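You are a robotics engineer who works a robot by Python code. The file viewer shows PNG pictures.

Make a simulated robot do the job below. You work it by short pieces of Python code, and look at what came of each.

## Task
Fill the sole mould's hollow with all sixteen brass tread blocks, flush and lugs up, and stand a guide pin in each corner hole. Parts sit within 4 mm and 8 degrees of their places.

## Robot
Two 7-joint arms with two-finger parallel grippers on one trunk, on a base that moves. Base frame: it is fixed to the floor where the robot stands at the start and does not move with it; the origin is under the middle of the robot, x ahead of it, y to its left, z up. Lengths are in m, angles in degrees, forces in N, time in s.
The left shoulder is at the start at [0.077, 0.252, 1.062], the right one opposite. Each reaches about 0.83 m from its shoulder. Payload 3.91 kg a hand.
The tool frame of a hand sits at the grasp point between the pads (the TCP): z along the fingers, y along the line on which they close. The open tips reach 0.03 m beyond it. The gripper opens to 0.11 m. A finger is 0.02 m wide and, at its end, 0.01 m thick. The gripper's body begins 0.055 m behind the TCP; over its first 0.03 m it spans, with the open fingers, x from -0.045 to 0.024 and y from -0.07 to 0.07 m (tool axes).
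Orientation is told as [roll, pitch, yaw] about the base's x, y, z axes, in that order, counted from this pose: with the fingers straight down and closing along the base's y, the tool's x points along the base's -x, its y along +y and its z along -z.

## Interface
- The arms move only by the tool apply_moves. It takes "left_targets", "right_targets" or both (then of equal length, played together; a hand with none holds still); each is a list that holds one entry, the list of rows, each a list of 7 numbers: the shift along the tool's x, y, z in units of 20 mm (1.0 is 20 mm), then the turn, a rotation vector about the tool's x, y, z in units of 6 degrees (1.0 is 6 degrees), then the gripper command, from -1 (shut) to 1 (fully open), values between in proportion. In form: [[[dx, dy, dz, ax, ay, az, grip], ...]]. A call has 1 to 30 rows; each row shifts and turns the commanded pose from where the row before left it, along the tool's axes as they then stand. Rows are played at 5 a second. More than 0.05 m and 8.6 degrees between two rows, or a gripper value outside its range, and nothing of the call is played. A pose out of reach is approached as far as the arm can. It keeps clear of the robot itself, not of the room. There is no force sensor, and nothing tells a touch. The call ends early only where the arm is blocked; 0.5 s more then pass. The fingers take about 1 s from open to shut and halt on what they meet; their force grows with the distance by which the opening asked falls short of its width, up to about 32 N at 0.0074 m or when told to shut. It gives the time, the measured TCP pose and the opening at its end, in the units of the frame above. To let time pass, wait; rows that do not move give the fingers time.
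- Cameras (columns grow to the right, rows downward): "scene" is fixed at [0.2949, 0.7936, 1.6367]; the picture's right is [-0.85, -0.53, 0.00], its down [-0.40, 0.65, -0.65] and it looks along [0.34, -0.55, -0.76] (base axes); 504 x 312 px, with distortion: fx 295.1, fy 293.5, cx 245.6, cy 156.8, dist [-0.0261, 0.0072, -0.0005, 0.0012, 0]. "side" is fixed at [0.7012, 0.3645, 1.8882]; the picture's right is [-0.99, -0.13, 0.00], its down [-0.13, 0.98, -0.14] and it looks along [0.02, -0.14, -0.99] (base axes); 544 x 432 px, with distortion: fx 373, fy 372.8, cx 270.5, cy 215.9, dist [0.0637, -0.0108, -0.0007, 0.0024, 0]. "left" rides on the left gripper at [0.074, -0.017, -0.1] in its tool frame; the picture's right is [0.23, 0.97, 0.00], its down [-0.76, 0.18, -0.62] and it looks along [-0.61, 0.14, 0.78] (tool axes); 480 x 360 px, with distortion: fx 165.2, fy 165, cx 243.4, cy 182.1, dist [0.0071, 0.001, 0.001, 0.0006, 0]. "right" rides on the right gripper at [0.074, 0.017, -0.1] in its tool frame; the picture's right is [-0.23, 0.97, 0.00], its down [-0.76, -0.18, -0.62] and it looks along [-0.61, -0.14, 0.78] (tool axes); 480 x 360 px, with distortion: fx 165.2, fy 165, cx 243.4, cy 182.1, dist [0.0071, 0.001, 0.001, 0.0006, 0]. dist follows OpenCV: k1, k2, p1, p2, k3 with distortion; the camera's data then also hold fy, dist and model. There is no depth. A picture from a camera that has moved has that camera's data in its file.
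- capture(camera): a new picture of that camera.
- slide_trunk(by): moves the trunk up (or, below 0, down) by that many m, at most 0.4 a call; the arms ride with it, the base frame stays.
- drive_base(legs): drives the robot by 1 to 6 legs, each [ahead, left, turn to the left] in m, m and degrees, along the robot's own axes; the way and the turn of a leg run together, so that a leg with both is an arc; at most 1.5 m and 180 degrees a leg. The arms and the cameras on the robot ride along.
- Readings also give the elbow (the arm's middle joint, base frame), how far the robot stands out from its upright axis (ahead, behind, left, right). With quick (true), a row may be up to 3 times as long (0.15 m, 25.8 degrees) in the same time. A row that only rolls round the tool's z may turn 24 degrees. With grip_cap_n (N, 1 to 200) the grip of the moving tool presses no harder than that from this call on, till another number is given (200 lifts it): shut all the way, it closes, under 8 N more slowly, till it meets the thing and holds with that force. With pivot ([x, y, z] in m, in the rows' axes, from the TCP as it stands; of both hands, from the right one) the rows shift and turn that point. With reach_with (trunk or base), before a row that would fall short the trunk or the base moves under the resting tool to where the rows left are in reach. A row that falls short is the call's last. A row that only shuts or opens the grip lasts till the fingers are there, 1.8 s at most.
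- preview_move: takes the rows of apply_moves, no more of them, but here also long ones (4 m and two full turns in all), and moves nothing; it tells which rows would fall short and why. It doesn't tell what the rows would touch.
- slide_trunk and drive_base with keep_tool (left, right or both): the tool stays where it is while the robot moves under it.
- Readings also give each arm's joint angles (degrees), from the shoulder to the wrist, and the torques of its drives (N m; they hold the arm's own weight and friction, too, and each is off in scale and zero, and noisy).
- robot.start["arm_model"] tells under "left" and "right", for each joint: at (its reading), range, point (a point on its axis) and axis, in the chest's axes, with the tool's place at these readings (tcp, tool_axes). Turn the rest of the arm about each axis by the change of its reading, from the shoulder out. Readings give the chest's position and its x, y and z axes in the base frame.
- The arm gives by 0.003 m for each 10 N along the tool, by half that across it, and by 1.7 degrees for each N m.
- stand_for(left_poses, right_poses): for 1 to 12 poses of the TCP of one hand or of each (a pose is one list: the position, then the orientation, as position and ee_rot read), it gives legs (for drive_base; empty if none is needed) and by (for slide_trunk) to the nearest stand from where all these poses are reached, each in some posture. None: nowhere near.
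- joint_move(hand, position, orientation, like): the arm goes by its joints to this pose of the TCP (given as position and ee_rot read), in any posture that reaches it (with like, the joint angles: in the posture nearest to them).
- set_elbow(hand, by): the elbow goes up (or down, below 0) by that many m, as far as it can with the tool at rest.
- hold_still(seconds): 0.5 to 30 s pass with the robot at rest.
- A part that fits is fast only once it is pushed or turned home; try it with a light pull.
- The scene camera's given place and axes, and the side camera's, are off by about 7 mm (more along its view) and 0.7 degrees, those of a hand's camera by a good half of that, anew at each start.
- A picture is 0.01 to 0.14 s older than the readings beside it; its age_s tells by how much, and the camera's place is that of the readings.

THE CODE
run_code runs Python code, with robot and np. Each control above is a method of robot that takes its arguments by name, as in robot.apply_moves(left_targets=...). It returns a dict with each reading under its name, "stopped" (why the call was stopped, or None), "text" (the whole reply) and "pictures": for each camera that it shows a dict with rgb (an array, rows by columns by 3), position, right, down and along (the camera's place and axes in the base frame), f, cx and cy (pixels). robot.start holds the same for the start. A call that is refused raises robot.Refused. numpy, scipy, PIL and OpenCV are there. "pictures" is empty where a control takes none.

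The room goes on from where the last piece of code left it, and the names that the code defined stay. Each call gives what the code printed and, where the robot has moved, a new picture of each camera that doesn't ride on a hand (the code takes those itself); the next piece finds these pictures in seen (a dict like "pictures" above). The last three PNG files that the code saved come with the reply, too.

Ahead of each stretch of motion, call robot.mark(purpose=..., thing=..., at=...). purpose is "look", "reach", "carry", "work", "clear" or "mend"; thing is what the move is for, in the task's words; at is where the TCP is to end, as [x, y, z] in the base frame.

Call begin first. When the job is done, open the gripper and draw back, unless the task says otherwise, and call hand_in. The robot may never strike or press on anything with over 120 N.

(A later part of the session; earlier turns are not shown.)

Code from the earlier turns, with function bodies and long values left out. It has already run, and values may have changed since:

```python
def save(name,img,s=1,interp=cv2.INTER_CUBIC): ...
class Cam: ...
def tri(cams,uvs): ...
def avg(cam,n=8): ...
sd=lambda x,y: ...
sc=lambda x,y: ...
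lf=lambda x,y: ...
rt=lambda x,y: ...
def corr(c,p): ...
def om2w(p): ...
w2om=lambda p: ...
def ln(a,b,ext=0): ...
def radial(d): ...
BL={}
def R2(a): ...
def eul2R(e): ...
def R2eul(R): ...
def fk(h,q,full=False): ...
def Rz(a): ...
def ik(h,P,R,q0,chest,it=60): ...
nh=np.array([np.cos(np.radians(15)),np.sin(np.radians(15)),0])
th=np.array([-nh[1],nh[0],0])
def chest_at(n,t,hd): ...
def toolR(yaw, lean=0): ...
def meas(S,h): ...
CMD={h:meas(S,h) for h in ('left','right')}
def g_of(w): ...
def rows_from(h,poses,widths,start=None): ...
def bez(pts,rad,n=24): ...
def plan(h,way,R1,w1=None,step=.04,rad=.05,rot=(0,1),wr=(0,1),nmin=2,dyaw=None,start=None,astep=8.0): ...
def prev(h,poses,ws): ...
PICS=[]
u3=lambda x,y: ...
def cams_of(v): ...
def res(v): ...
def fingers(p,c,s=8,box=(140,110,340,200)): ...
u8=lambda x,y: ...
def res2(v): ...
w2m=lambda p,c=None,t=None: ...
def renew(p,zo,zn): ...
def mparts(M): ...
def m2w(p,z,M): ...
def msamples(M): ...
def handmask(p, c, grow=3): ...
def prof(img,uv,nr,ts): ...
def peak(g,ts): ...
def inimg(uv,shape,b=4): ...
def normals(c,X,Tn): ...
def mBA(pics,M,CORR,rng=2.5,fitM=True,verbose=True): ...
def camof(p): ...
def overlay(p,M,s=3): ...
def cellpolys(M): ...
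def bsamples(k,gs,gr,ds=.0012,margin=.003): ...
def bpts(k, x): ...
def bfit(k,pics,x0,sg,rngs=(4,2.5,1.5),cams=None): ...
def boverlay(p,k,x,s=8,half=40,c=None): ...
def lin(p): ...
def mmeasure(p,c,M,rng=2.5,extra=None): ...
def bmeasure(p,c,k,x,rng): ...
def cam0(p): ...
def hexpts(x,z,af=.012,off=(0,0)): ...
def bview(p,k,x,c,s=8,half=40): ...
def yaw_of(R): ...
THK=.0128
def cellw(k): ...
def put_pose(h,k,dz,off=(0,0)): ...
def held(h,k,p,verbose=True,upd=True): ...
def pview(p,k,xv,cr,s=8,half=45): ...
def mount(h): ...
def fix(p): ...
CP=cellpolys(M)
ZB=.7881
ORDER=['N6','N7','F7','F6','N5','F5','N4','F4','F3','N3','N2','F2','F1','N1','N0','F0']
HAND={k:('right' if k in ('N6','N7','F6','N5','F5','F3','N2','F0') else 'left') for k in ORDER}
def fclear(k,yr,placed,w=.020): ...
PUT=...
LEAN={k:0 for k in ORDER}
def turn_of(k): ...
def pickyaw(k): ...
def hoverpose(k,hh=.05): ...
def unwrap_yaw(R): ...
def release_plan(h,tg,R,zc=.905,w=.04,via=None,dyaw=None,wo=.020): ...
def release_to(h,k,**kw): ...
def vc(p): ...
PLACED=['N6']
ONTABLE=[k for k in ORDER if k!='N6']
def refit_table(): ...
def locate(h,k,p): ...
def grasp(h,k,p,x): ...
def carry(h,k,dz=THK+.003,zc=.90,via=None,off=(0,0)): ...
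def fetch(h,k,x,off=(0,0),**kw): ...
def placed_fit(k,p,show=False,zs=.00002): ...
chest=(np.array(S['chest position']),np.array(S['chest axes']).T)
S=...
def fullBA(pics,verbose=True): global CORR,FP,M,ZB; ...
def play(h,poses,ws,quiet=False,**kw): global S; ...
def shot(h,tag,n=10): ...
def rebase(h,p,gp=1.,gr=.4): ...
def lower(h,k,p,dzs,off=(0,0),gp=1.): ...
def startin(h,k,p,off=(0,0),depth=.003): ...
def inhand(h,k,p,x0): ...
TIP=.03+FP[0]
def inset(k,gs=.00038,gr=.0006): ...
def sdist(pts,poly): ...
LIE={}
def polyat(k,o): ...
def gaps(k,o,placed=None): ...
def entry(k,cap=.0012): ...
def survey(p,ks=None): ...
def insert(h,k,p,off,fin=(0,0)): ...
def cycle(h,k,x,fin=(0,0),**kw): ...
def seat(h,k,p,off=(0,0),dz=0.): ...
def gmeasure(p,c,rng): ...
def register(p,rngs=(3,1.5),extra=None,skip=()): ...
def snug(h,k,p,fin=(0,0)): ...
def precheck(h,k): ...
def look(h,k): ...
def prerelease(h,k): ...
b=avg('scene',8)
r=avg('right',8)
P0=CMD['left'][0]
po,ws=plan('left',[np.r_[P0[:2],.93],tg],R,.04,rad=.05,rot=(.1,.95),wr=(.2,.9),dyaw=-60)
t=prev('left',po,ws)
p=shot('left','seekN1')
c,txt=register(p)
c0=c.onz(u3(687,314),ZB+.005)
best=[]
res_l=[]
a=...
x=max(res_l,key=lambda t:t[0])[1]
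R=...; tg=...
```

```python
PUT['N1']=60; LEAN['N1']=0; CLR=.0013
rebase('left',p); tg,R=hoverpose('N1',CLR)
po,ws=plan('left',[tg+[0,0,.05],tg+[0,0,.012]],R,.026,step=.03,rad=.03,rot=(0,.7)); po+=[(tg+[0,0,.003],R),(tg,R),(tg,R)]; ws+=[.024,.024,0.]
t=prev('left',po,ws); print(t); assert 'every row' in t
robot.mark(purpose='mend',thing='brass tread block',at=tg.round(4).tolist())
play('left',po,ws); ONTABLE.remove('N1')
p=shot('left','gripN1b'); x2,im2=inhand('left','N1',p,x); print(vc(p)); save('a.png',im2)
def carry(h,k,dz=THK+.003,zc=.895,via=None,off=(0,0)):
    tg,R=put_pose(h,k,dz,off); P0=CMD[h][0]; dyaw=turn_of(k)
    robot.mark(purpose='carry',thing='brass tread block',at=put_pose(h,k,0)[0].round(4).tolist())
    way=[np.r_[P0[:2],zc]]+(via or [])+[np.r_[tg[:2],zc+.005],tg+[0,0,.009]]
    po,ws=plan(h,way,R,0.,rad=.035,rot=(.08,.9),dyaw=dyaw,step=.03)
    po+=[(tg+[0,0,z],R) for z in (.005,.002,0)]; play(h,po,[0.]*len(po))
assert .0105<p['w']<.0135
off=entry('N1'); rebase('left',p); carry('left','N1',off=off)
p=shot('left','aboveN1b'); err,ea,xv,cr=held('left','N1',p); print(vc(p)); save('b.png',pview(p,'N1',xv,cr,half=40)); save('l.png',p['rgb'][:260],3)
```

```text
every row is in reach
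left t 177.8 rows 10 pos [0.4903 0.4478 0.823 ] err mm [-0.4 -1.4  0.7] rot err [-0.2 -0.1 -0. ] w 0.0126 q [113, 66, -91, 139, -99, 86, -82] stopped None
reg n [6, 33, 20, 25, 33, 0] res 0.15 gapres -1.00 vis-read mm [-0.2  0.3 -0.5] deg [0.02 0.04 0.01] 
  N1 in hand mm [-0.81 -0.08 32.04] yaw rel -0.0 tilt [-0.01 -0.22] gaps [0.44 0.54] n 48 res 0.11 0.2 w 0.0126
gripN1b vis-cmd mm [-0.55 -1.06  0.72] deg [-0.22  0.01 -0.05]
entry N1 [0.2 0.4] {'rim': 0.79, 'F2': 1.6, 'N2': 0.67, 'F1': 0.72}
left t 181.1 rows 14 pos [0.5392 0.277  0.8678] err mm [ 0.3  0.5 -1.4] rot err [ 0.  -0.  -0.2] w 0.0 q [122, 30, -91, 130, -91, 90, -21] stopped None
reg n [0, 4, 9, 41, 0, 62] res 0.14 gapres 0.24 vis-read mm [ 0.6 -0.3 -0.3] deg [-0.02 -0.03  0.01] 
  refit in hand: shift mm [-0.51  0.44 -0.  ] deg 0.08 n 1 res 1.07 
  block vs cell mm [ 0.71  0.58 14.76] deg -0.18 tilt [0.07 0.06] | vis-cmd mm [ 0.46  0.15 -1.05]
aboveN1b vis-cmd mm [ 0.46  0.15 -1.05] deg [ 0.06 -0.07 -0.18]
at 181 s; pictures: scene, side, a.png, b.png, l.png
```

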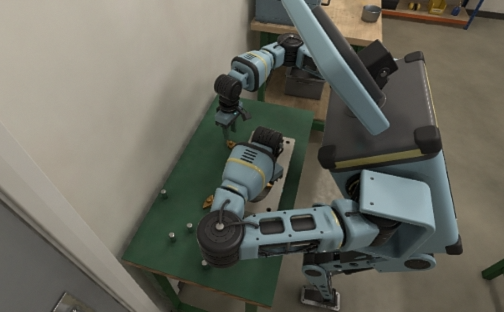

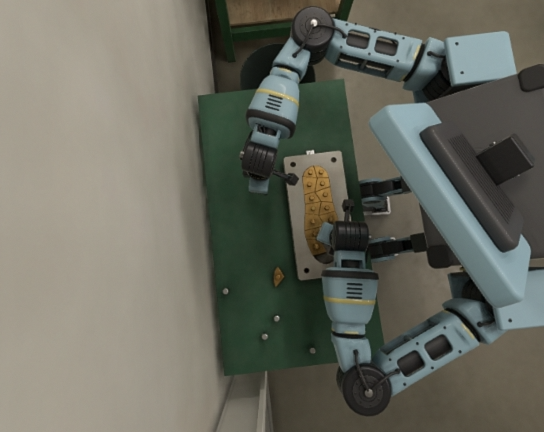

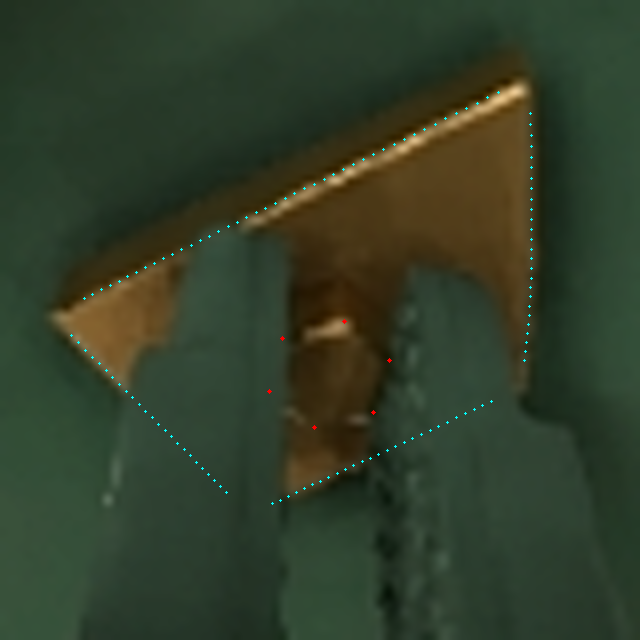

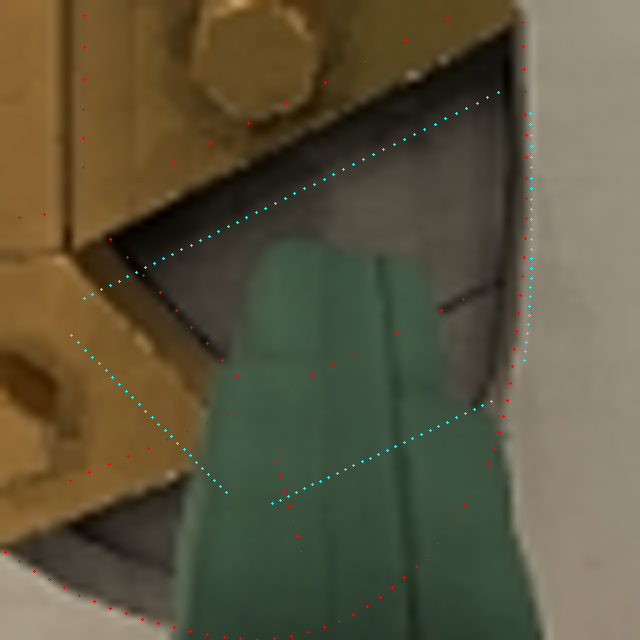

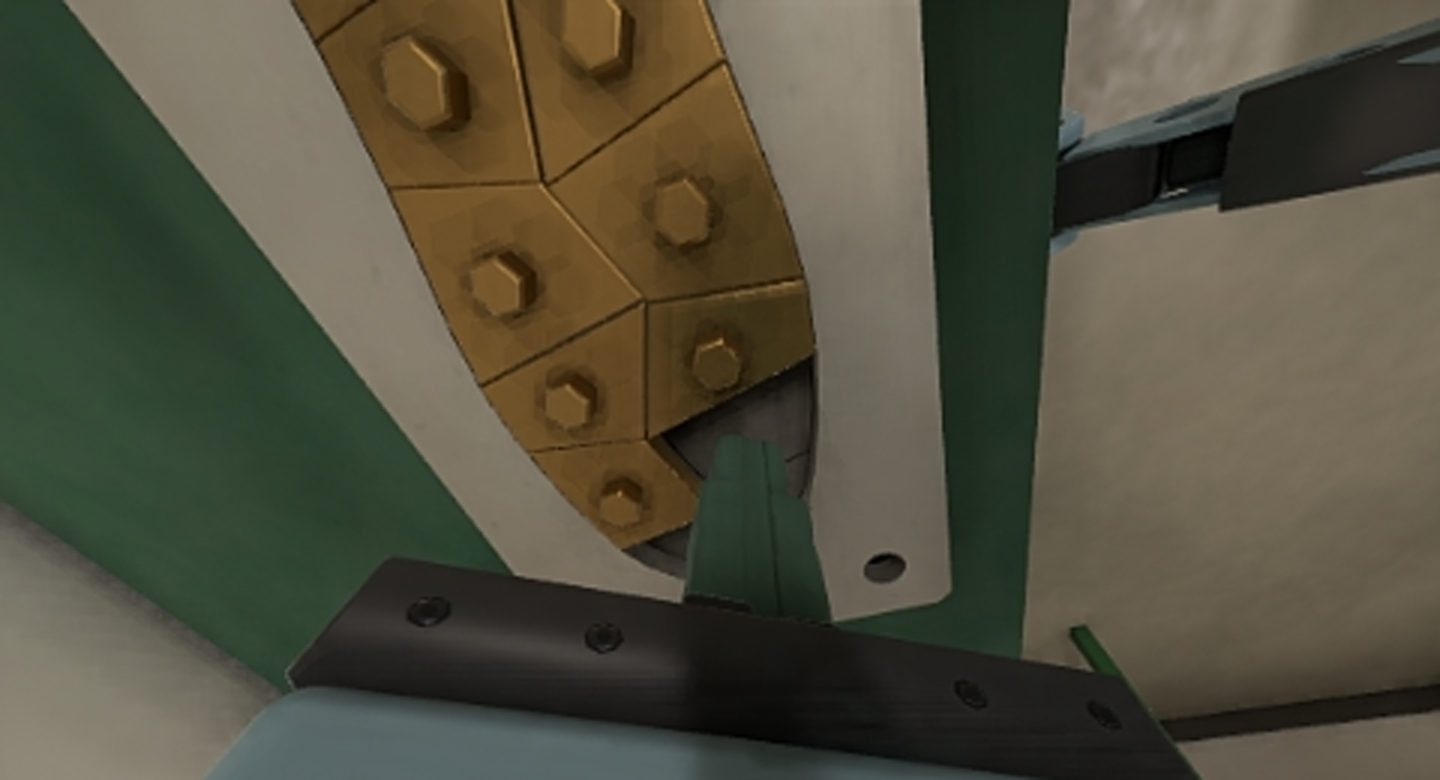

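```python
a=avg('side',8); b=avg('scene',8)
tg=.60*nh+.315*th+[0,0,.935]; R=toolR(25); P0=CMD['left'][0]
po,ws=plan('left',[np.r_[P0[:2],.93],tg],R,.04,rad=.05,rot=(.1,.95),wr=(.2,.9),dyaw=-50); t=prev('left',po,ws); print(t); assert 'every row' in t
robot.mark(purpose='mend',thing='brass tread block',at=tg.round(4).tolist())
play('left',po,ws); p=shot('left','seekN1b'); save('l.png',p['rgb'][:260],3)
ims=[]
for tag in ('gripF7','gripN3','gripF2','gripN1','gripN1b'):
    q=[z for z in PICS if z['tag']==tag][0]; ims.append(np.clip(q['f32'][135:180,230:272]*2.0,0,255).astype(np.uint8)); print(tag,q['w'],q['tq'])
for tag in ('aboveN3','aboveF2','aboveN1','aboveN1b'): q=[z for z in PICS if z['tag']==tag][0]; print(tag,q['w'],q['tq'])
save('g.png',np.hstack(ims),8)
```

```text
every row is in reach
left t 183.6 rows 10 pos [0.4982 0.4591 0.9349] err mm [ 0.2 -0.5 -0.1] rot err [ 0.1  0.3 -0.3] w 0.0402 q [122, 66, -78, 136, -81, 99, -100] stopped None
gripF7 0.0125 [14.07 -0.31  7.82  0.15 -0.03  0.17  0.09]
gripN3 0.0124 [13.56  1.01  7.12  0.38 -0.06  0.12  0.05]
gripF2 0.0125 [18.44  1.16  8.17  0.35  0.02  0.07  0.13]
gripN1 0.0124 [7.56 1.46 6.44 0.3  0.   0.06 0.09]
gripN1b 0.0126 [ 9.11  1.76  6.04  0.48 -0.01 -0.01  0.12]
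aboveN3 0.0124 [14.59  1.12  8.6  -0.08 -0.02  0.12  0.05]
aboveF2 0.0124 [15.71  0.18  8.   -0.72 -0.11  0.08  0.04]
aboveN1 0.0 [13.3   0.57  6.61 -0.11 -0.09  0.    0.14]
aboveN1b 0.0 [13.43 -0.02  7.13 -0.35 -0.16  0.01  0.09]
at 184 s; pictures: scene, side, l.png, g.png
```

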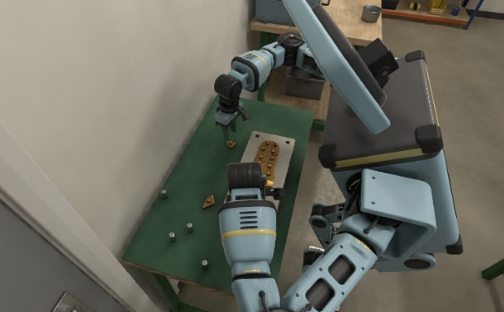

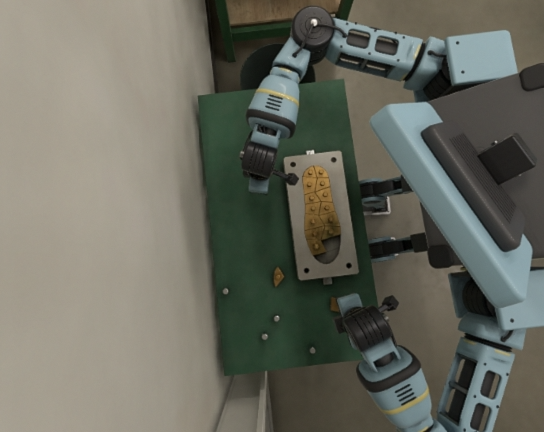

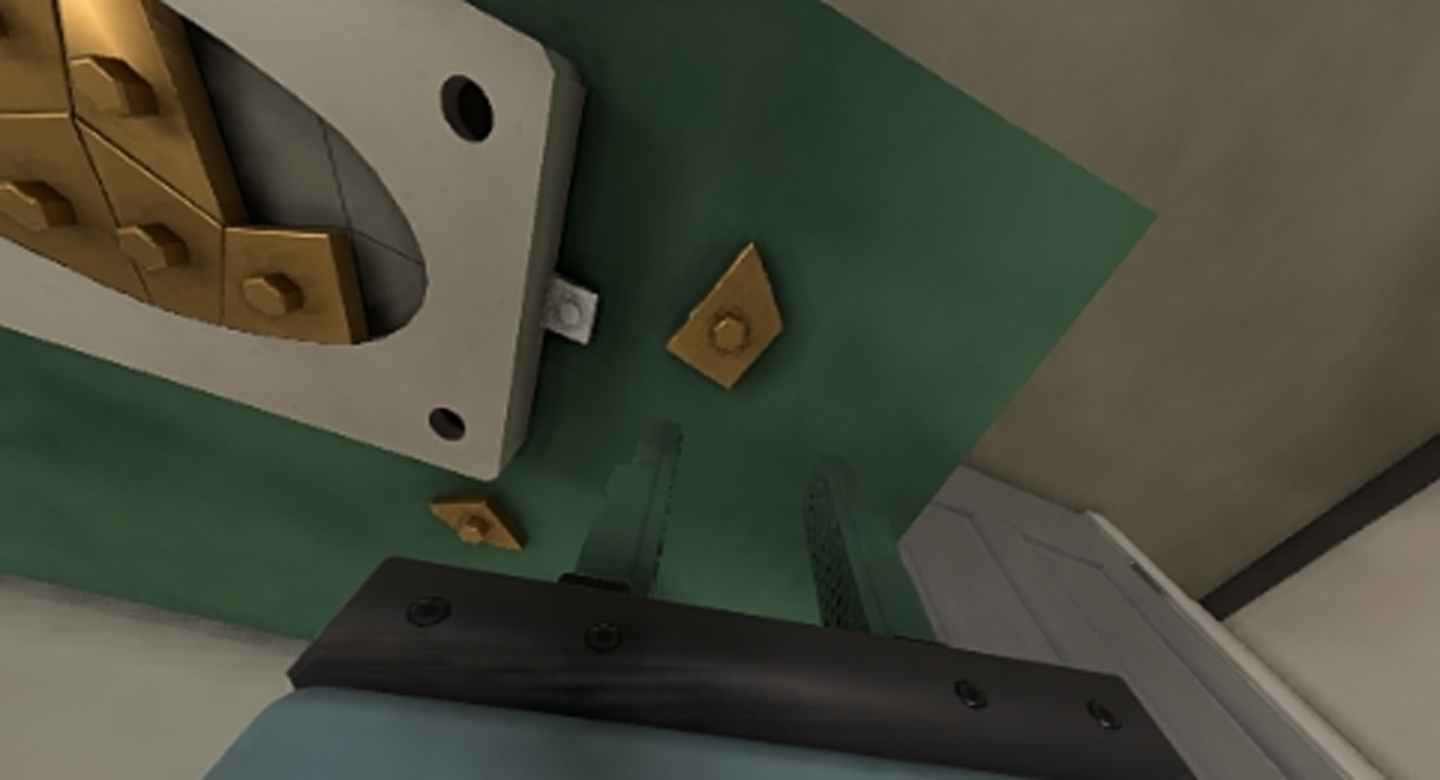

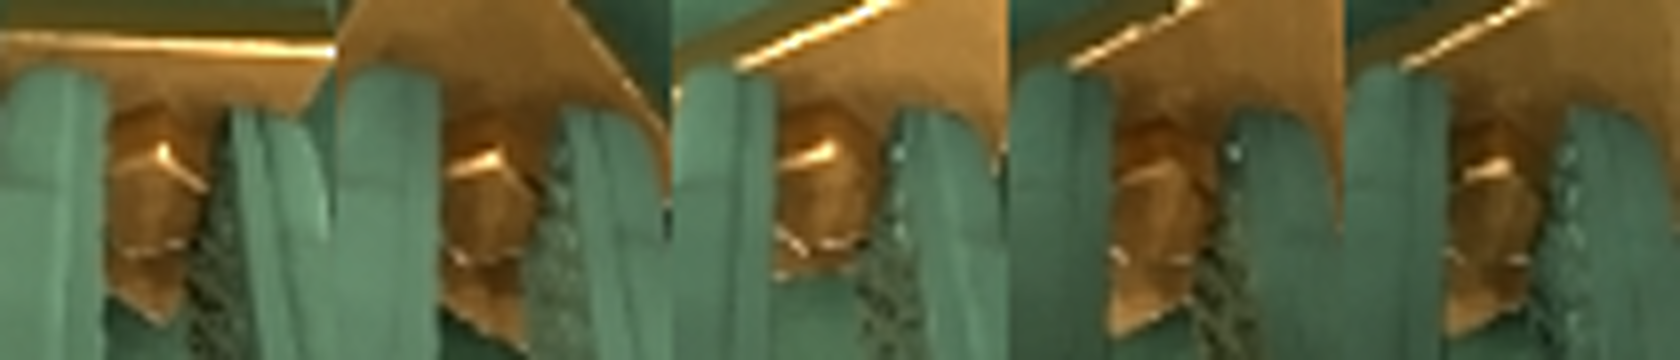

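```python
c,txt=register(p); print(txt); xo=BL['N1']['x'].copy()
c0=c.onz(u3(729,330),ZB+.005); res_l=[]
for a in range(320,370,8):
    x,e,ms=bfit('N1',[p],np.r_[c0[:2],np.radians(a),ZB,.0005,.0007],[.005,.005,.2,.00002,.0003,.0003],rngs=(4,3,2,1.5),cams=[c]); res_l.append(((np.abs(e[0])<.4).sum(),x))
n_,x=max(res_l,key=lambda t:t[0]); print(n_,x.round(4),np.degrees(x[2]),'moved mm',((x[:2]-xo[:2])*1000).round(1),'deg',np.degrees(x[2]-xo[2]).round(1))
save('a.png',bview(p,'N1',x,c))
for k in ORDER:
    if 'H' in BL[k]: print(k,HAND[k],(BL[k]['H'][0]*1000).round(2),round(CP[k]['area']*1e6*13*8.5e-3),'g')
q=[z for z in PICS if z['tag']=='hoverN1'][-1]; save('h.png',np.clip(q['f32'][115:160,225:270]*1.8,0,255).astype(np.uint8),14)
```

```text
reg n [15, 42, 18, 43, 0, 5] res 0.10 gapres 0.38 vis-read mm [-0.5  0.4 -0.4] deg [0.03 0.07 0.06]
121 [0.4918 0.4479 6.0022 0.791  0.0004 0.0006] 343.89984119616884 moved mm [ 1.  -1.2] deg 3.4
N6 right [ 3.5  -0.16 33.09] 144 g
N7 right [ 1.09 -0.52 33.71] 127 g
F7 left [ 0.41 -0.26 33.7 ] 109 g
F6 right [-0.53 -0.09 32.01] 201 g
N5 right [ 0.27 -0.21 32.19] 174 g
F5 right [-0.15 -0.25 32.59] 131 g
N4 left [ 1.08 -0.17 33.37] 154 g
F4 left [-1.16 -0.17 34.24] 159 g
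F3 right [-0.33  0.07 31.7 ] 227 g
N3 left [ 0.14 -0.4  31.93] 209 g
N2 right [-0.31 -0.15 32.23] 169 g
F2 left [ 0.91 -0.03 33.01] 177 g
F1 right [ 0.2   0.11 31.72] 198 g
N1 left [-0.81 -0.08 32.04] 203 g
at 184 s; pictures: a.png, h.png
```

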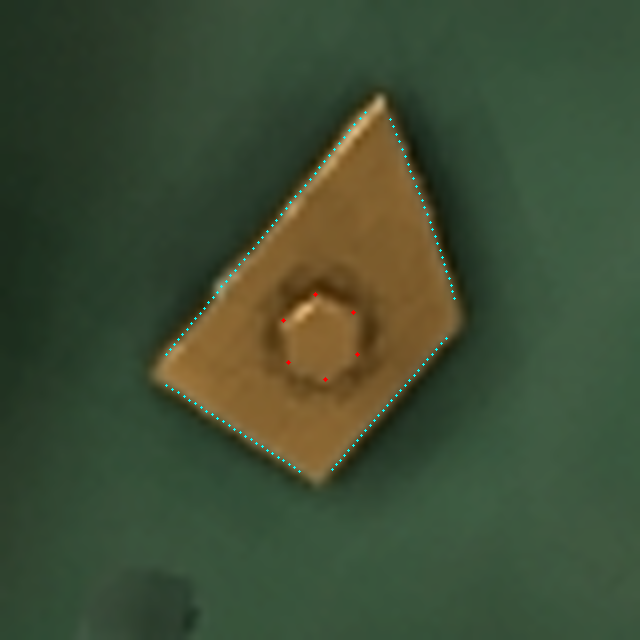

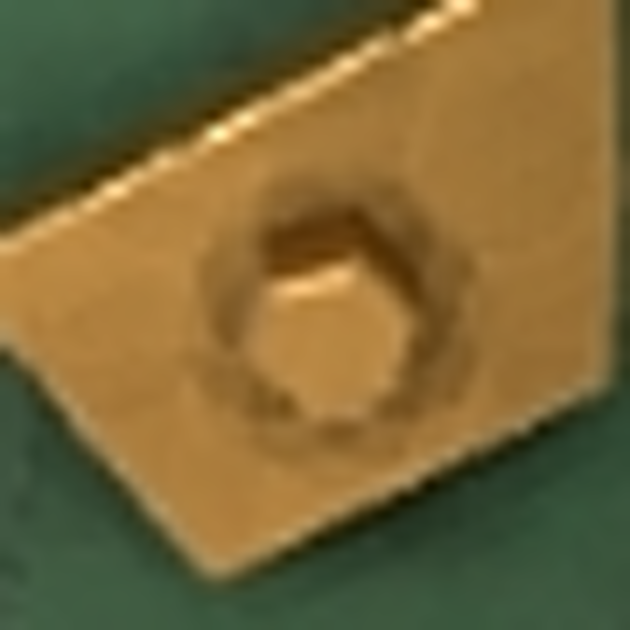

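```python
BL['N1']['x']=x; PUT['N1']=0; CLR=.0018
if 'N1' not in ONTABLE: ONTABLE.append('N1')
rebase('left',p); tg,R=hoverpose('N1',CLR); tg=tg-R[:,0]*.0008
po,ws=plan('left',[tg+[0,0,.05],tg+[0,0,.012]],R,.026,step=.03,rad=.03,rot=(0,.75)); po+=[(tg+[0,0,.003],R),(tg,R),(tg,R)]; ws+=[.024,.024,0.]
t=prev('left',po,ws); print(t,pickyaw('N1')); assert 'every row' in t
robot.mark(purpose='mend',thing='brass tread block',at=tg.round(4).tolist())
play('left',po,ws); ONTABLE.remove('N1')
p=shot('left','gripN1c'); x2,im2=inhand('left','N1',p,x); print(vc(p)); pg=p
rebase('left',p); P,R=CMD['left']
robot.mark(purpose='mend',thing='brass tread block',at=(P+[0,0,.006]).round(4).tolist())
play('left',[(P+[0,0,z],R) for z in (.002,.004,.006,.006)],[0.]*4)
p=shot('left','liftN1c'); err,ea,xv,cr=held('left','N1',p)
crop=lambda q:np.clip(q['f32'][110:185,205:290]*1.7,0,255).astype(np.uint8)
save('a.png',np.hstack([crop(pg),crop(p)]),9)
```

```text
every row is in reach -16.100158803831157
left t 186.6 rows 12 pos [0.4924 0.4475 0.8232] err mm [-0.1 -0.2  0.4] rot err [-0.  -0.1  0. ] w 0.0124 q [109, 66, -87, 138, -100, 88, -139] stopped None
reg n [0, 14, 19, 16, 0, 5] res 0.08 gapres 0.60 vis-read mm [-0.   0.7 -0.6] deg [ 0.03 -0.    0.07] 
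  N1 in hand mm [ 0.71  0.02 32.07] yaw rel 0.1 tilt [ 0.11 -0.01] gaps [0.35 0.61] n 45 res 0.07 0.17 w 0.0124
gripN1c vis-cmd mm [-0.07  0.57  0.25] deg [-0.01 -0.11  0.11]
left t 187.5 rows 4 pos [0.4925 0.4479 0.8273] err mm [ 0.  -0.4 -1.7] rot err [-0.  -0.1 -0. ] w 0.0124 q [109, 66, -87, 138, -100, 88, -139] stopped None
reg n [0, 16, 24, 17, 0, 5] res 0.08 gapres 0.69 vis-read mm [ 0.4  0.4 -0.3] deg [ 0.02 -0.02  0.06] 
  refit in hand: shift mm [-0.03  0.    0.  ] deg -0.01 n 43 res 0.07 
  block vs cell mm [-47.27 171.45 -26.19] deg -30.79 tilt [ 0.07 -0.02] | vis-cmd mm [-0.08 -0.21 -1.81]
at 188 s; pictures: scene, side, a.png
```

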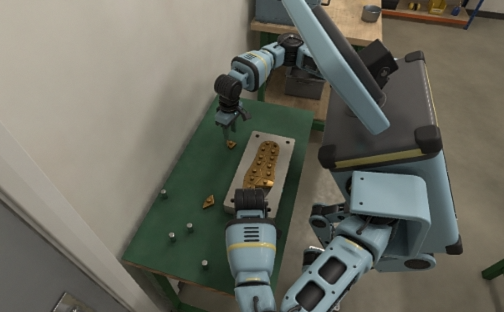

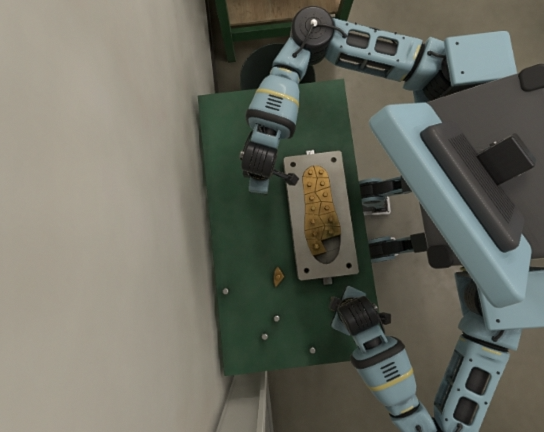

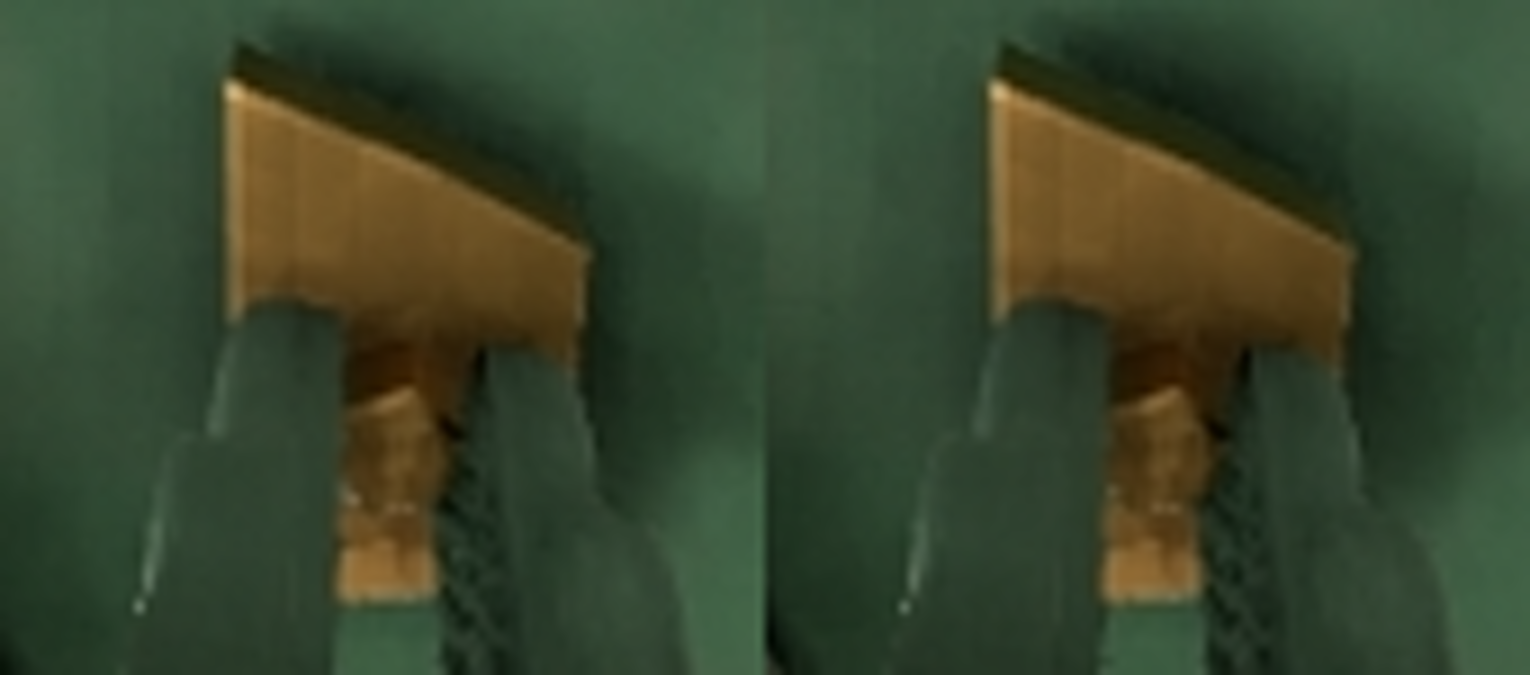

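```python
off=entry('N1'); rebase('left',p); tg,R=put_pose('left','N1',THK+.003,off); P0=CMD['left'][0]; zc=tg[2]+.007
robot.mark(purpose='carry',thing='brass tread block',at=put_pose('left','N1',0)[0].round(4).tolist())
po,ws=plan('left',[np.r_[P0[:2]-.012*th[:2],zc],np.r_[tg[:2],zc],tg+[0,0,.002]],R,0.,rad=.025,rot=(.05,.6),dyaw=turn_of('N1'),step=.016)
po+=[(tg,R)]; print(len(po),[(round(q[0]@th,3),round(q[0][2],3)) for q in po]); t=prev('left',po,[0.]*len(po)); print(t); assert 'every row' in t
play('left',po,[0.]*len(po))
p=shot('left','aboveN1c'); err,ea,xv,cr=held('left','N1',p); print(vc(p)); save('b.png',pview(p,'N1',xv,cr,half=40)); save('l.png',p['rgb'][:260],3)
```

```text
entry N1 [0.2 0.4] {'rim': 0.79, 'F2': 1.6, 'N2': 0.67, 'F1': 0.72}
17 [(np.float64(0.304), np.float64(0.832)), (np.float64(0.301), np.float64(0.843)), (np.float64(0.297), np.float64(0.858)), (np.float64(0.289), np.float64(0.87)), (np.float64(0.275), np.float64(0.876)), (np.float64(0.26), np.float64(0.876)), (np.float64(0.245), np.float64(0.876)), (np.float64(0.23), np.float64(0.876)), (np.float64(0.215), np.float64(0.876)), (np.float64(0.2), np.float64(0.876)), (np.float64(0.185), np.float64(0.876)), (np.float64(0.17), np.float64(0.876)), (np.float64(0.155), np.float64(0.876)), (np.float64(0.141), np.float64(0.876)), (np.float64(0.13), np.float64(0.874)), (np.float64(0.128), np.float64(0.871)), (np.float64(0.128), np.float64(0.869))]
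every row is in reach
left t 191.3 rows 17 pos [0.5407 0.2779 0.8686] err mm [ 0.8  0.6 -0.6] rot err [ 0.1 -0.2 -0.1] w 0.0124 q [116, 30, -85, 129, -93, 95, -81] stopped None
reg n [0, 12, 27, 54, 0, 44] res 0.14 gapres 0.31 vis-read mm [0.2 0.1 0.4] deg [-0.04 -0.06 -0.01] 
  refit in hand: shift mm [-0.4  0.2  0. ] deg 0.01 n 8 res 0.08 
  block vs cell mm [ 1.43  0.94 16.29] deg -0.11 tilt [0.27 0.07] | vis-cmd mm [1.08 0.5  0.49]
aboveN1c vis-cmd mm [1.08 0.5  0.49] deg [ 0.07 -0.27 -0.11]
at 191 s; pictures: scene, side, b.png, l.png
```

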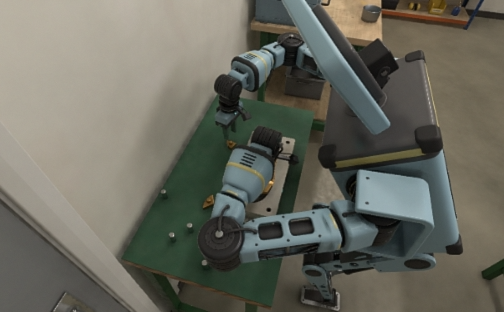

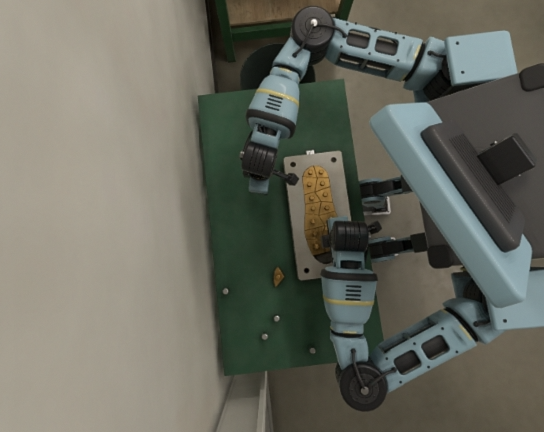

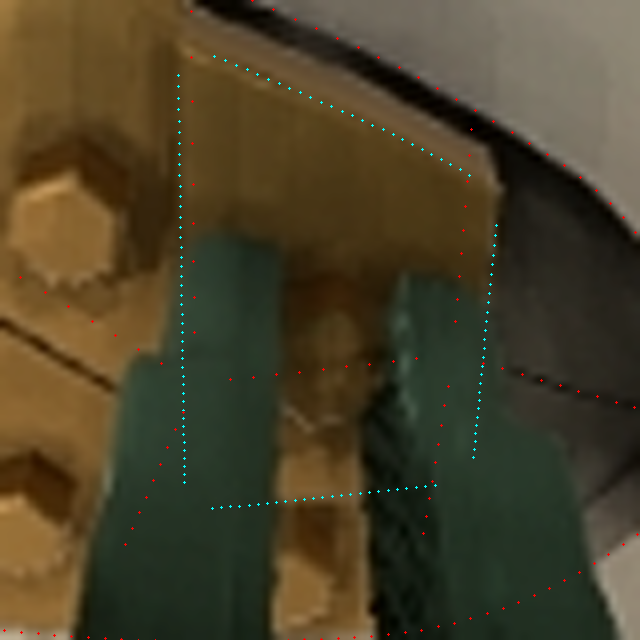

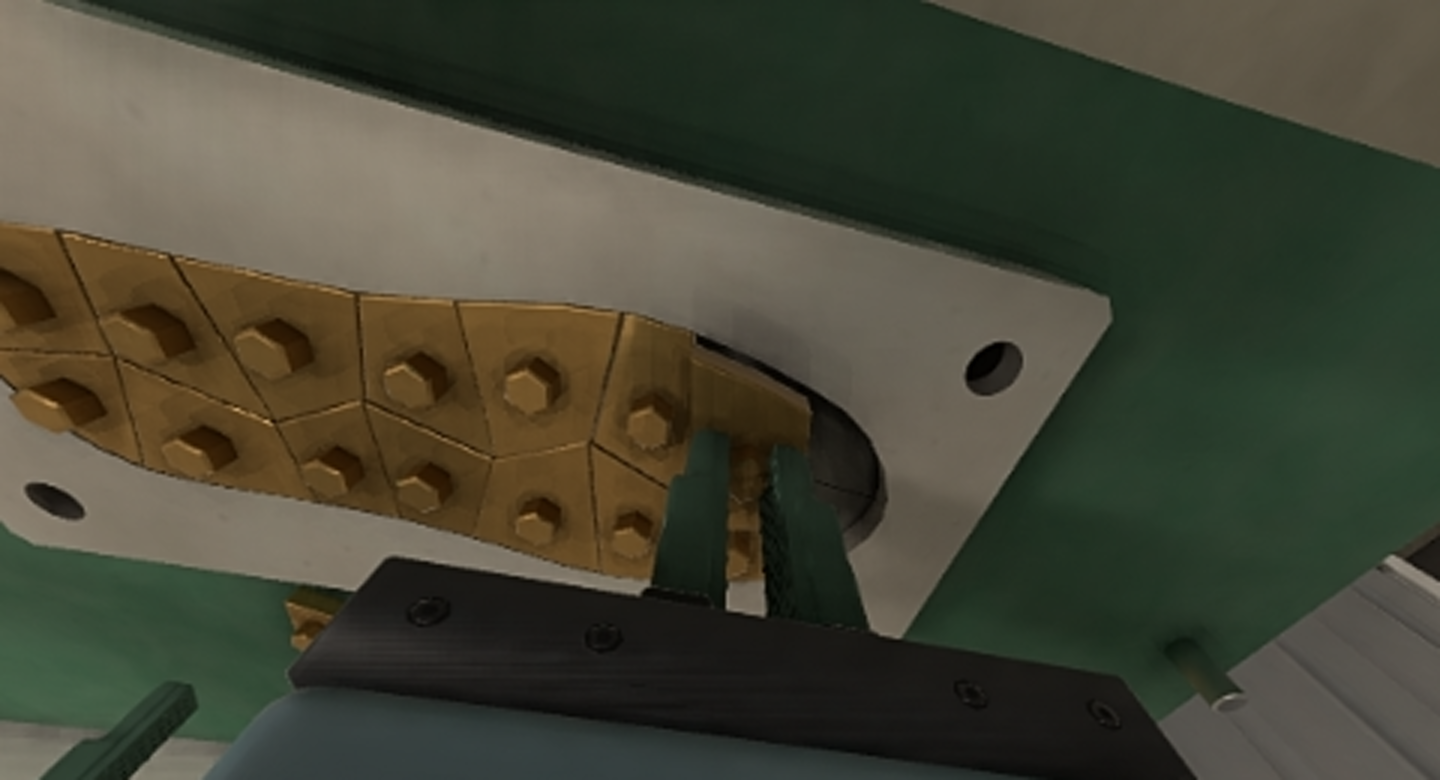

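```python
p,ok=insert('left','N1',p,off,fin=(0,-.0001)); print(ok,{a:round(float(b)*1000,2) for a,b in gaps('N1',LIE.get('N1',(0,0,0))).items()})
```

```text
left t 192.5 rows 4 pos [0.5378 0.2761 0.8631] err mm [-2.1 -1.2 -0.1] rot err [ 0.1 -0.2  0.1] w 0.0124 q [115, 29, -86, 130, -94, 95, -81] stopped None
reg n [0, 19, 25, 54, 0, 36] res 0.10 gapres 0.33 vis-read mm [ 1.1  0.5 -0.3] deg [ 0.01 -0.09 -0.06] 
  refit in hand: shift mm [-0.22  0.14  0.  ] deg -0.01 n 7 res 0.09 
  block vs cell mm [-0.17 -0.27  9.7 ] deg -0.05 tilt [0.23 0.12] | vis-cmd mm [-0.49 -0.74 -0.09]
left t 193.6 rows 4 pos [0.5401 0.2757 0.8539] err mm [ 0.4 -1.1  0.5] rot err [-0.2  0.4  0. ] w 0.0124 q [114, 30, -86, 129, -96, 94, -81] stopped None
reg n [1, 19, 19, 51, 0, 32] res 0.12 gapres 0.25 vis-read mm [ 0.2  0.7 -0.4] deg [-0.01 -0.04 -0.01] 
  refit in hand: shift mm [-0.15 -0.   -0.  ] deg 0.12 n 16 res 0.11 
  block vs cell mm [ 0.23 -0.38 -0.21] deg -0.07 tilt [-0.25 -0.2 ] | vis-cmd mm [ 0.37 -0.17 -0.21]
True {'rim': 0.75, 'F2': 1.22, 'N2': -0.08, 'F1': 1.17}
at 194 s; pictures: scene, side, c.png, b.png
```

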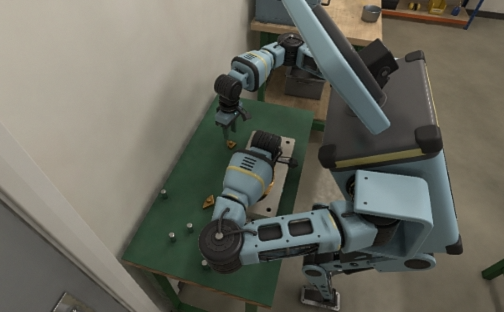

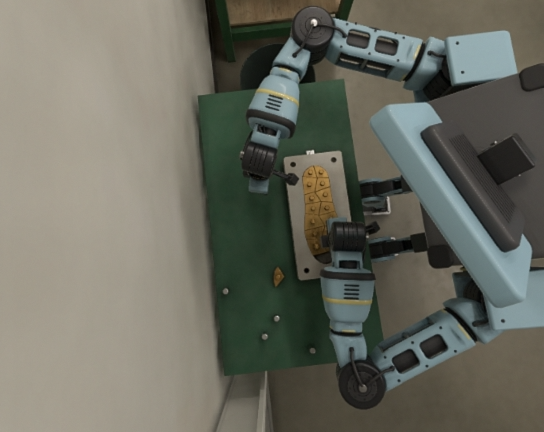

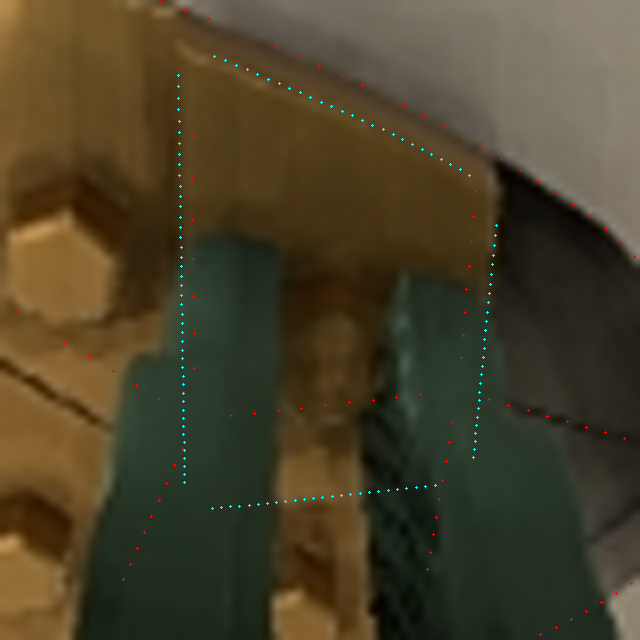

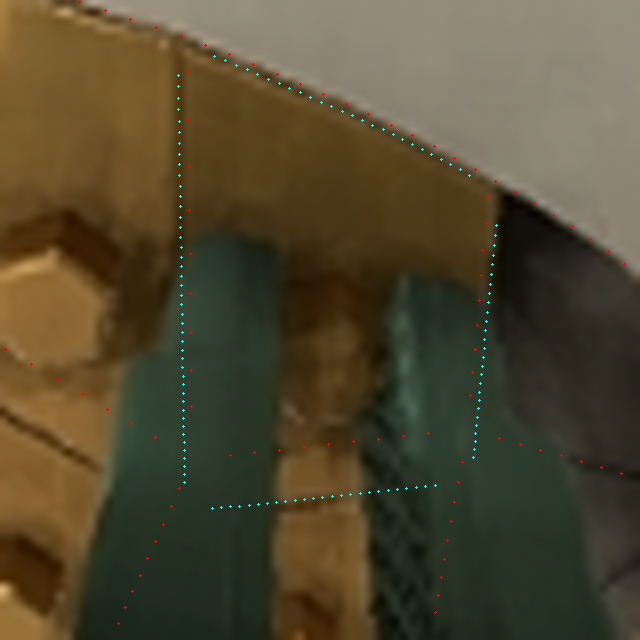

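```python
PLACED.append('N1'); CLR=.002
def grasp(h,k,p,x):
    rebase(h,p); lean=LEAN[k]; y0=yaw_of(CMD[h][1]); a=np.degrees(x[2]); yaw=y0+(a-y0+30)%60-30
    Rg=toolR(yaw,lean); tip=np.r_[x[:2],ZB+CLR+.01*np.sin(np.radians(abs(lean)))]; tg=tip-Rg[:,2]*TIP-Rg[:,0]*.001
    robot.mark(purpose='reach',thing='brass tread block',at=tg.round(4).tolist())
    po=[(tg-Rg[:,2]*d,Rg) for d in (.034,.016,.004,0,0)]
    play(h,po,[.035,.029,.024,.024,0.]); ONTABLE.remove(k)
def carry(h,k,dz=THK+.003,zc=.886,via=None,off=(0,0)):
    tg,R=put_pose(h,k,dz,off); P0=CMD[h][0]; dyaw=turn_of(k)
    robot.mark(purpose='carry',thing='brass tread block',at=put_pose(h,k,0)[0].round(4).tolist())
    way=[np.r_[P0[:2],zc]]+(via or [])+[np.r_[tg[:2],zc],tg+[0,0,.005]]
    po,ws=plan(h,way,R,0.,rad=.022,rot=(.03,.85),dyaw=dyaw,step=.022)
    po+=[(tg+[0,0,z],R) for z in (.002,0)]; play(h,po,[0.]*len(po))
prerelease('left','N0'); release_to('left','N0',wo=.018); x=look('left','N0')
if precheck('left','N0'): off=entry('N0'); p=fetch('left','N0',x,off=off)
```

```text
11 every row is in reach
left t 196.7 rows 10 pos [0.6778 0.3939 0.87  ] err mm [-0.2 -0.1 -1. ] rot err [-0.2  0.1  0.3] w 0.0394 q [115, 36, -83, 100, -94, 94, -145] stopped None
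reg n [0, 0, 9, 35, 80, 0] res 0.13 gapres -1.00 vis-read mm [-0.1  0.  -0.2] deg [0.   0.01 0.  ] 
  hoverN0 vis-cmd mm [ 0.    0.55 -0.64] deg [-0.16  0.16  0.25] 
  N0 at [0.678  0.3939] moved mm [ 0. -0.] ang -134.5 gaps [0.34 0.61] n 80 / 97 res 0.07 0.24
25 every row is in reach
entry N0 [ 0.2 -0.2] {'rim': 0.81, 'F1': 1.4, 'N1': 0.92}
left t 198.2 rows 5 pos [0.6783 0.3947 0.8237] err mm [-0.7  1.   0.7] rot err [-0.2  0.1  0.1] w 0.0123 q [111, 36, -85, 99, -99, 90, -146] stopped None
reg n [0, 0, 10, 25, 0, 0] res 0.11 gapres -1.00 vis-read mm [ 0.3 -0.7 -0.4] deg [-0.03 -0.02 -0.02] 
  N0 in hand mm [ 0.75 -0.26 32.31] yaw rel -0.05 tilt [-0.1  -0.19] gaps [0.32 0.59] n 15 res 0.05 0.16 w 0.0123
gripN0 vis-cmd mm [-0.14  0.39  0.29] deg [-0.19  0.1   0.06]
left t 203.9 rows 27 pos [0.532  0.3108 0.8692] err mm [-0.6 -1.1 -0.3] rot err [-0.1  0.  -0.1] w 0.0123 q [110, 36, -80, 133, -95, 99, 35] stopped None
reg n [4, 17, 9, 40, 0, 69] res 0.18 gapres 0.41 vis-read mm [-0.2  0.6 -0.6] deg [-0.01  0.02  0.01] 
  refit in hand: shift mm [0.02 0.01 0.  ] deg 0.1 n 9 res 0.07 
  block vs cell mm [-0.29 -0.68 15.22] deg -0.12 tilt [ 0.02 -0.07] | vis-cmd mm [-0.5  -0.44 -0.58]
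aboveN0 vis-cmd mm [-0.5  -0.44 -0.58] deg [-0.07 -0.02 -0.12]
at 204 s; pictures: scene, side, h.png, a.png, r.png
```

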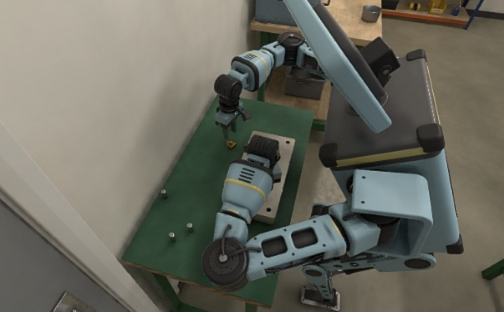

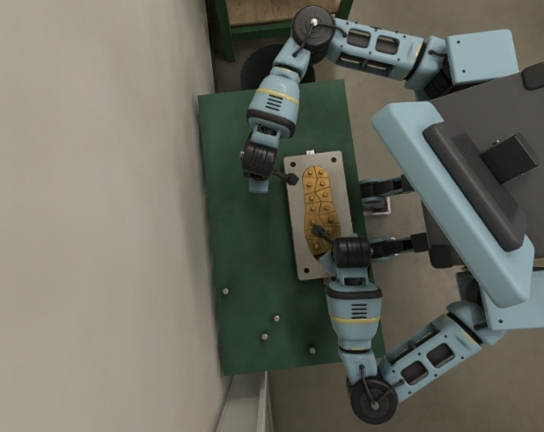

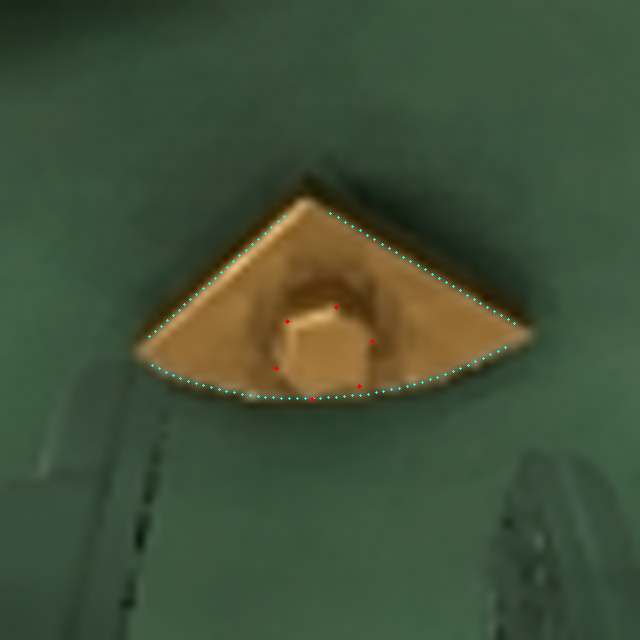

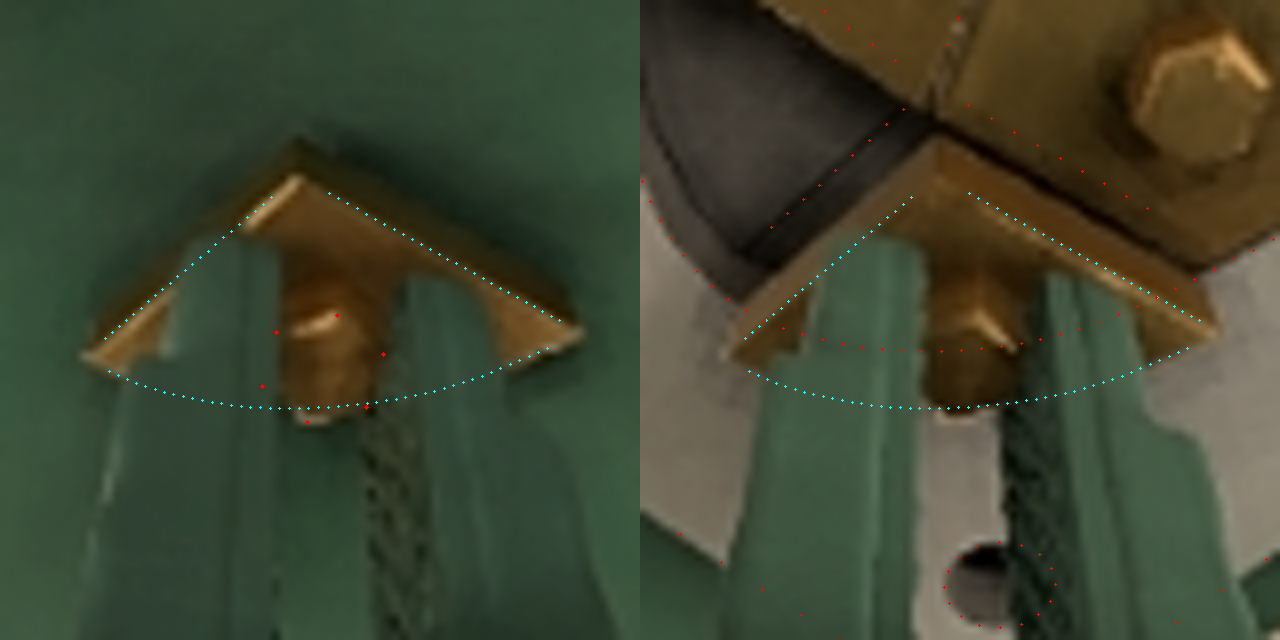

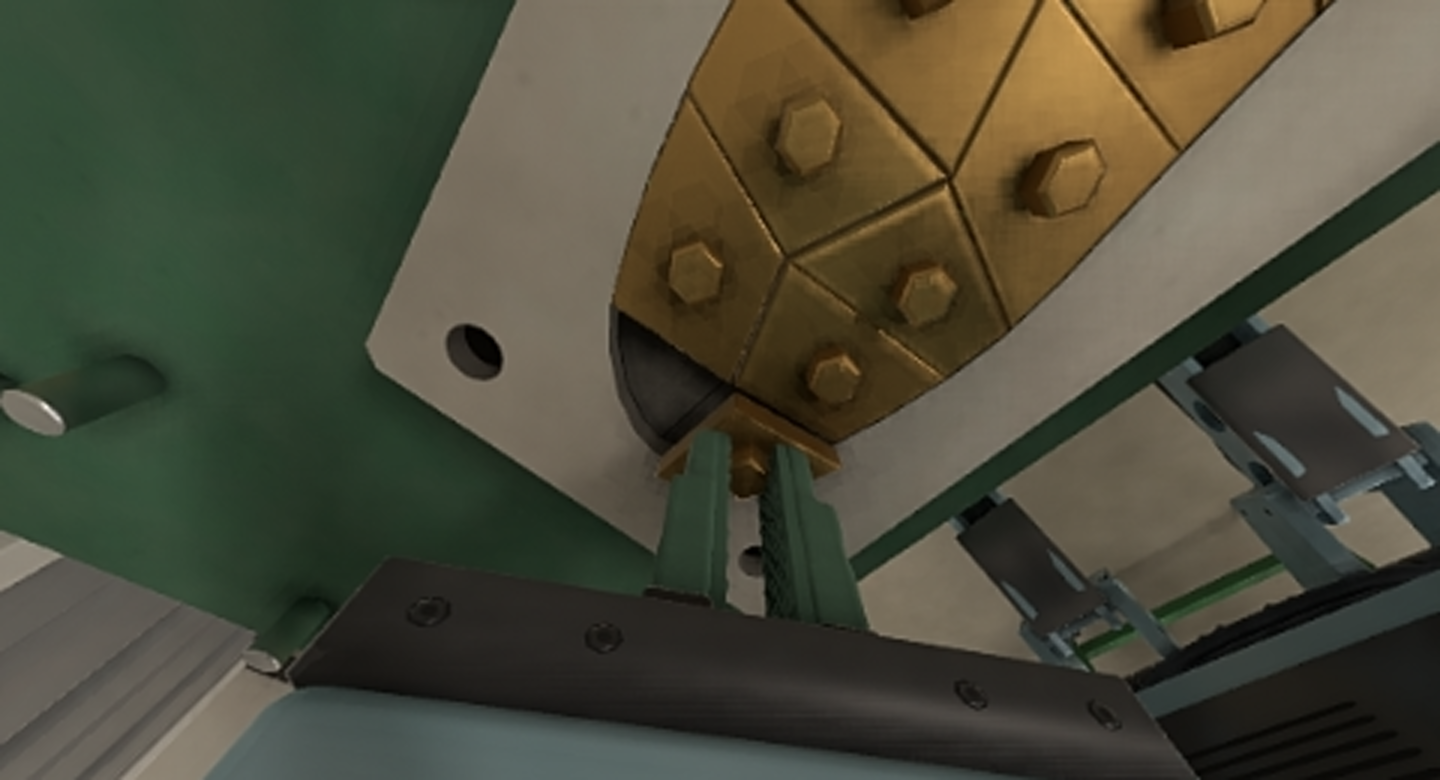

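```python
p,ok=insert('left','N0',p,(.0004,-.0001),fin=(-.0003,-.0002)); print(ok,{a:round(float(b)*1000,2) for a,b in gaps('N0',LIE.get('N0',(0,0,0))).items()})
if ok:
    PLACED.append('N0'); o=entry('F0'); PLACED.remove('N0')
print(S['chest position'],S['trunk travel left (down, up)'])
```

```text
left t 205.0 rows 4 pos [0.5337 0.3121 0.8646] err mm [0.9 0.1 1.1] rot err [-0.   0.1  0.3] w 0.0123 q [109, 36, -80, 132, -96, 98, 35] stopped None
reg n [0, 15, 11, 39, 0, 69] res 0.20 gapres 0.37 vis-read mm [-0.4 -0.1 -0.8] deg [-0.06  0.01  0.05] 
  refit in hand: shift mm [ 0.05  0.01 -0.  ] deg 0.08 n 13 res 0.07 
  block vs cell mm [ 0.57 -0.12  9.91] deg 0.33 tilt [-0.06 -0.09] | vis-cmd mm [0.21 0.03 0.11]
left t 206.2 rows 4 pos [0.5322 0.3116 0.8541] err mm [ 0.1 -0.3  0.4] rot err [-0.   0.1  0.3] w 0.0123 q [108, 36, -81, 132, -98, 98, 35] stopped None
reg n [0, 16, 9, 39, 0, 66] res 0.17 gapres 0.40 vis-read mm [ 0.1  0.1 -0.2] deg [-0.03 -0.02  0.06] 
  refit in hand: shift mm [-0.13 -0.04 -0.  ] deg 0.04 n 13 res 0.06 
  block vs cell mm [ 0.09 -0.36 -0.38] deg 0.29 tilt [-0.01 -0.09] | vis-cmd mm [ 0.4  -0.11 -0.38]
True {'rim': 0.81, 'F1': 1.47, 'N1': 0.69}
entry F0 [0. 0.] {'rim': 0.6, 'F1': 0.94, 'N1': 1.44, 'N0': 0.68}
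[0.273, 0.1175, 1.0793] [-0.332, 0.182]
at 206 s; pictures: scene, side, c.png, b.png
```

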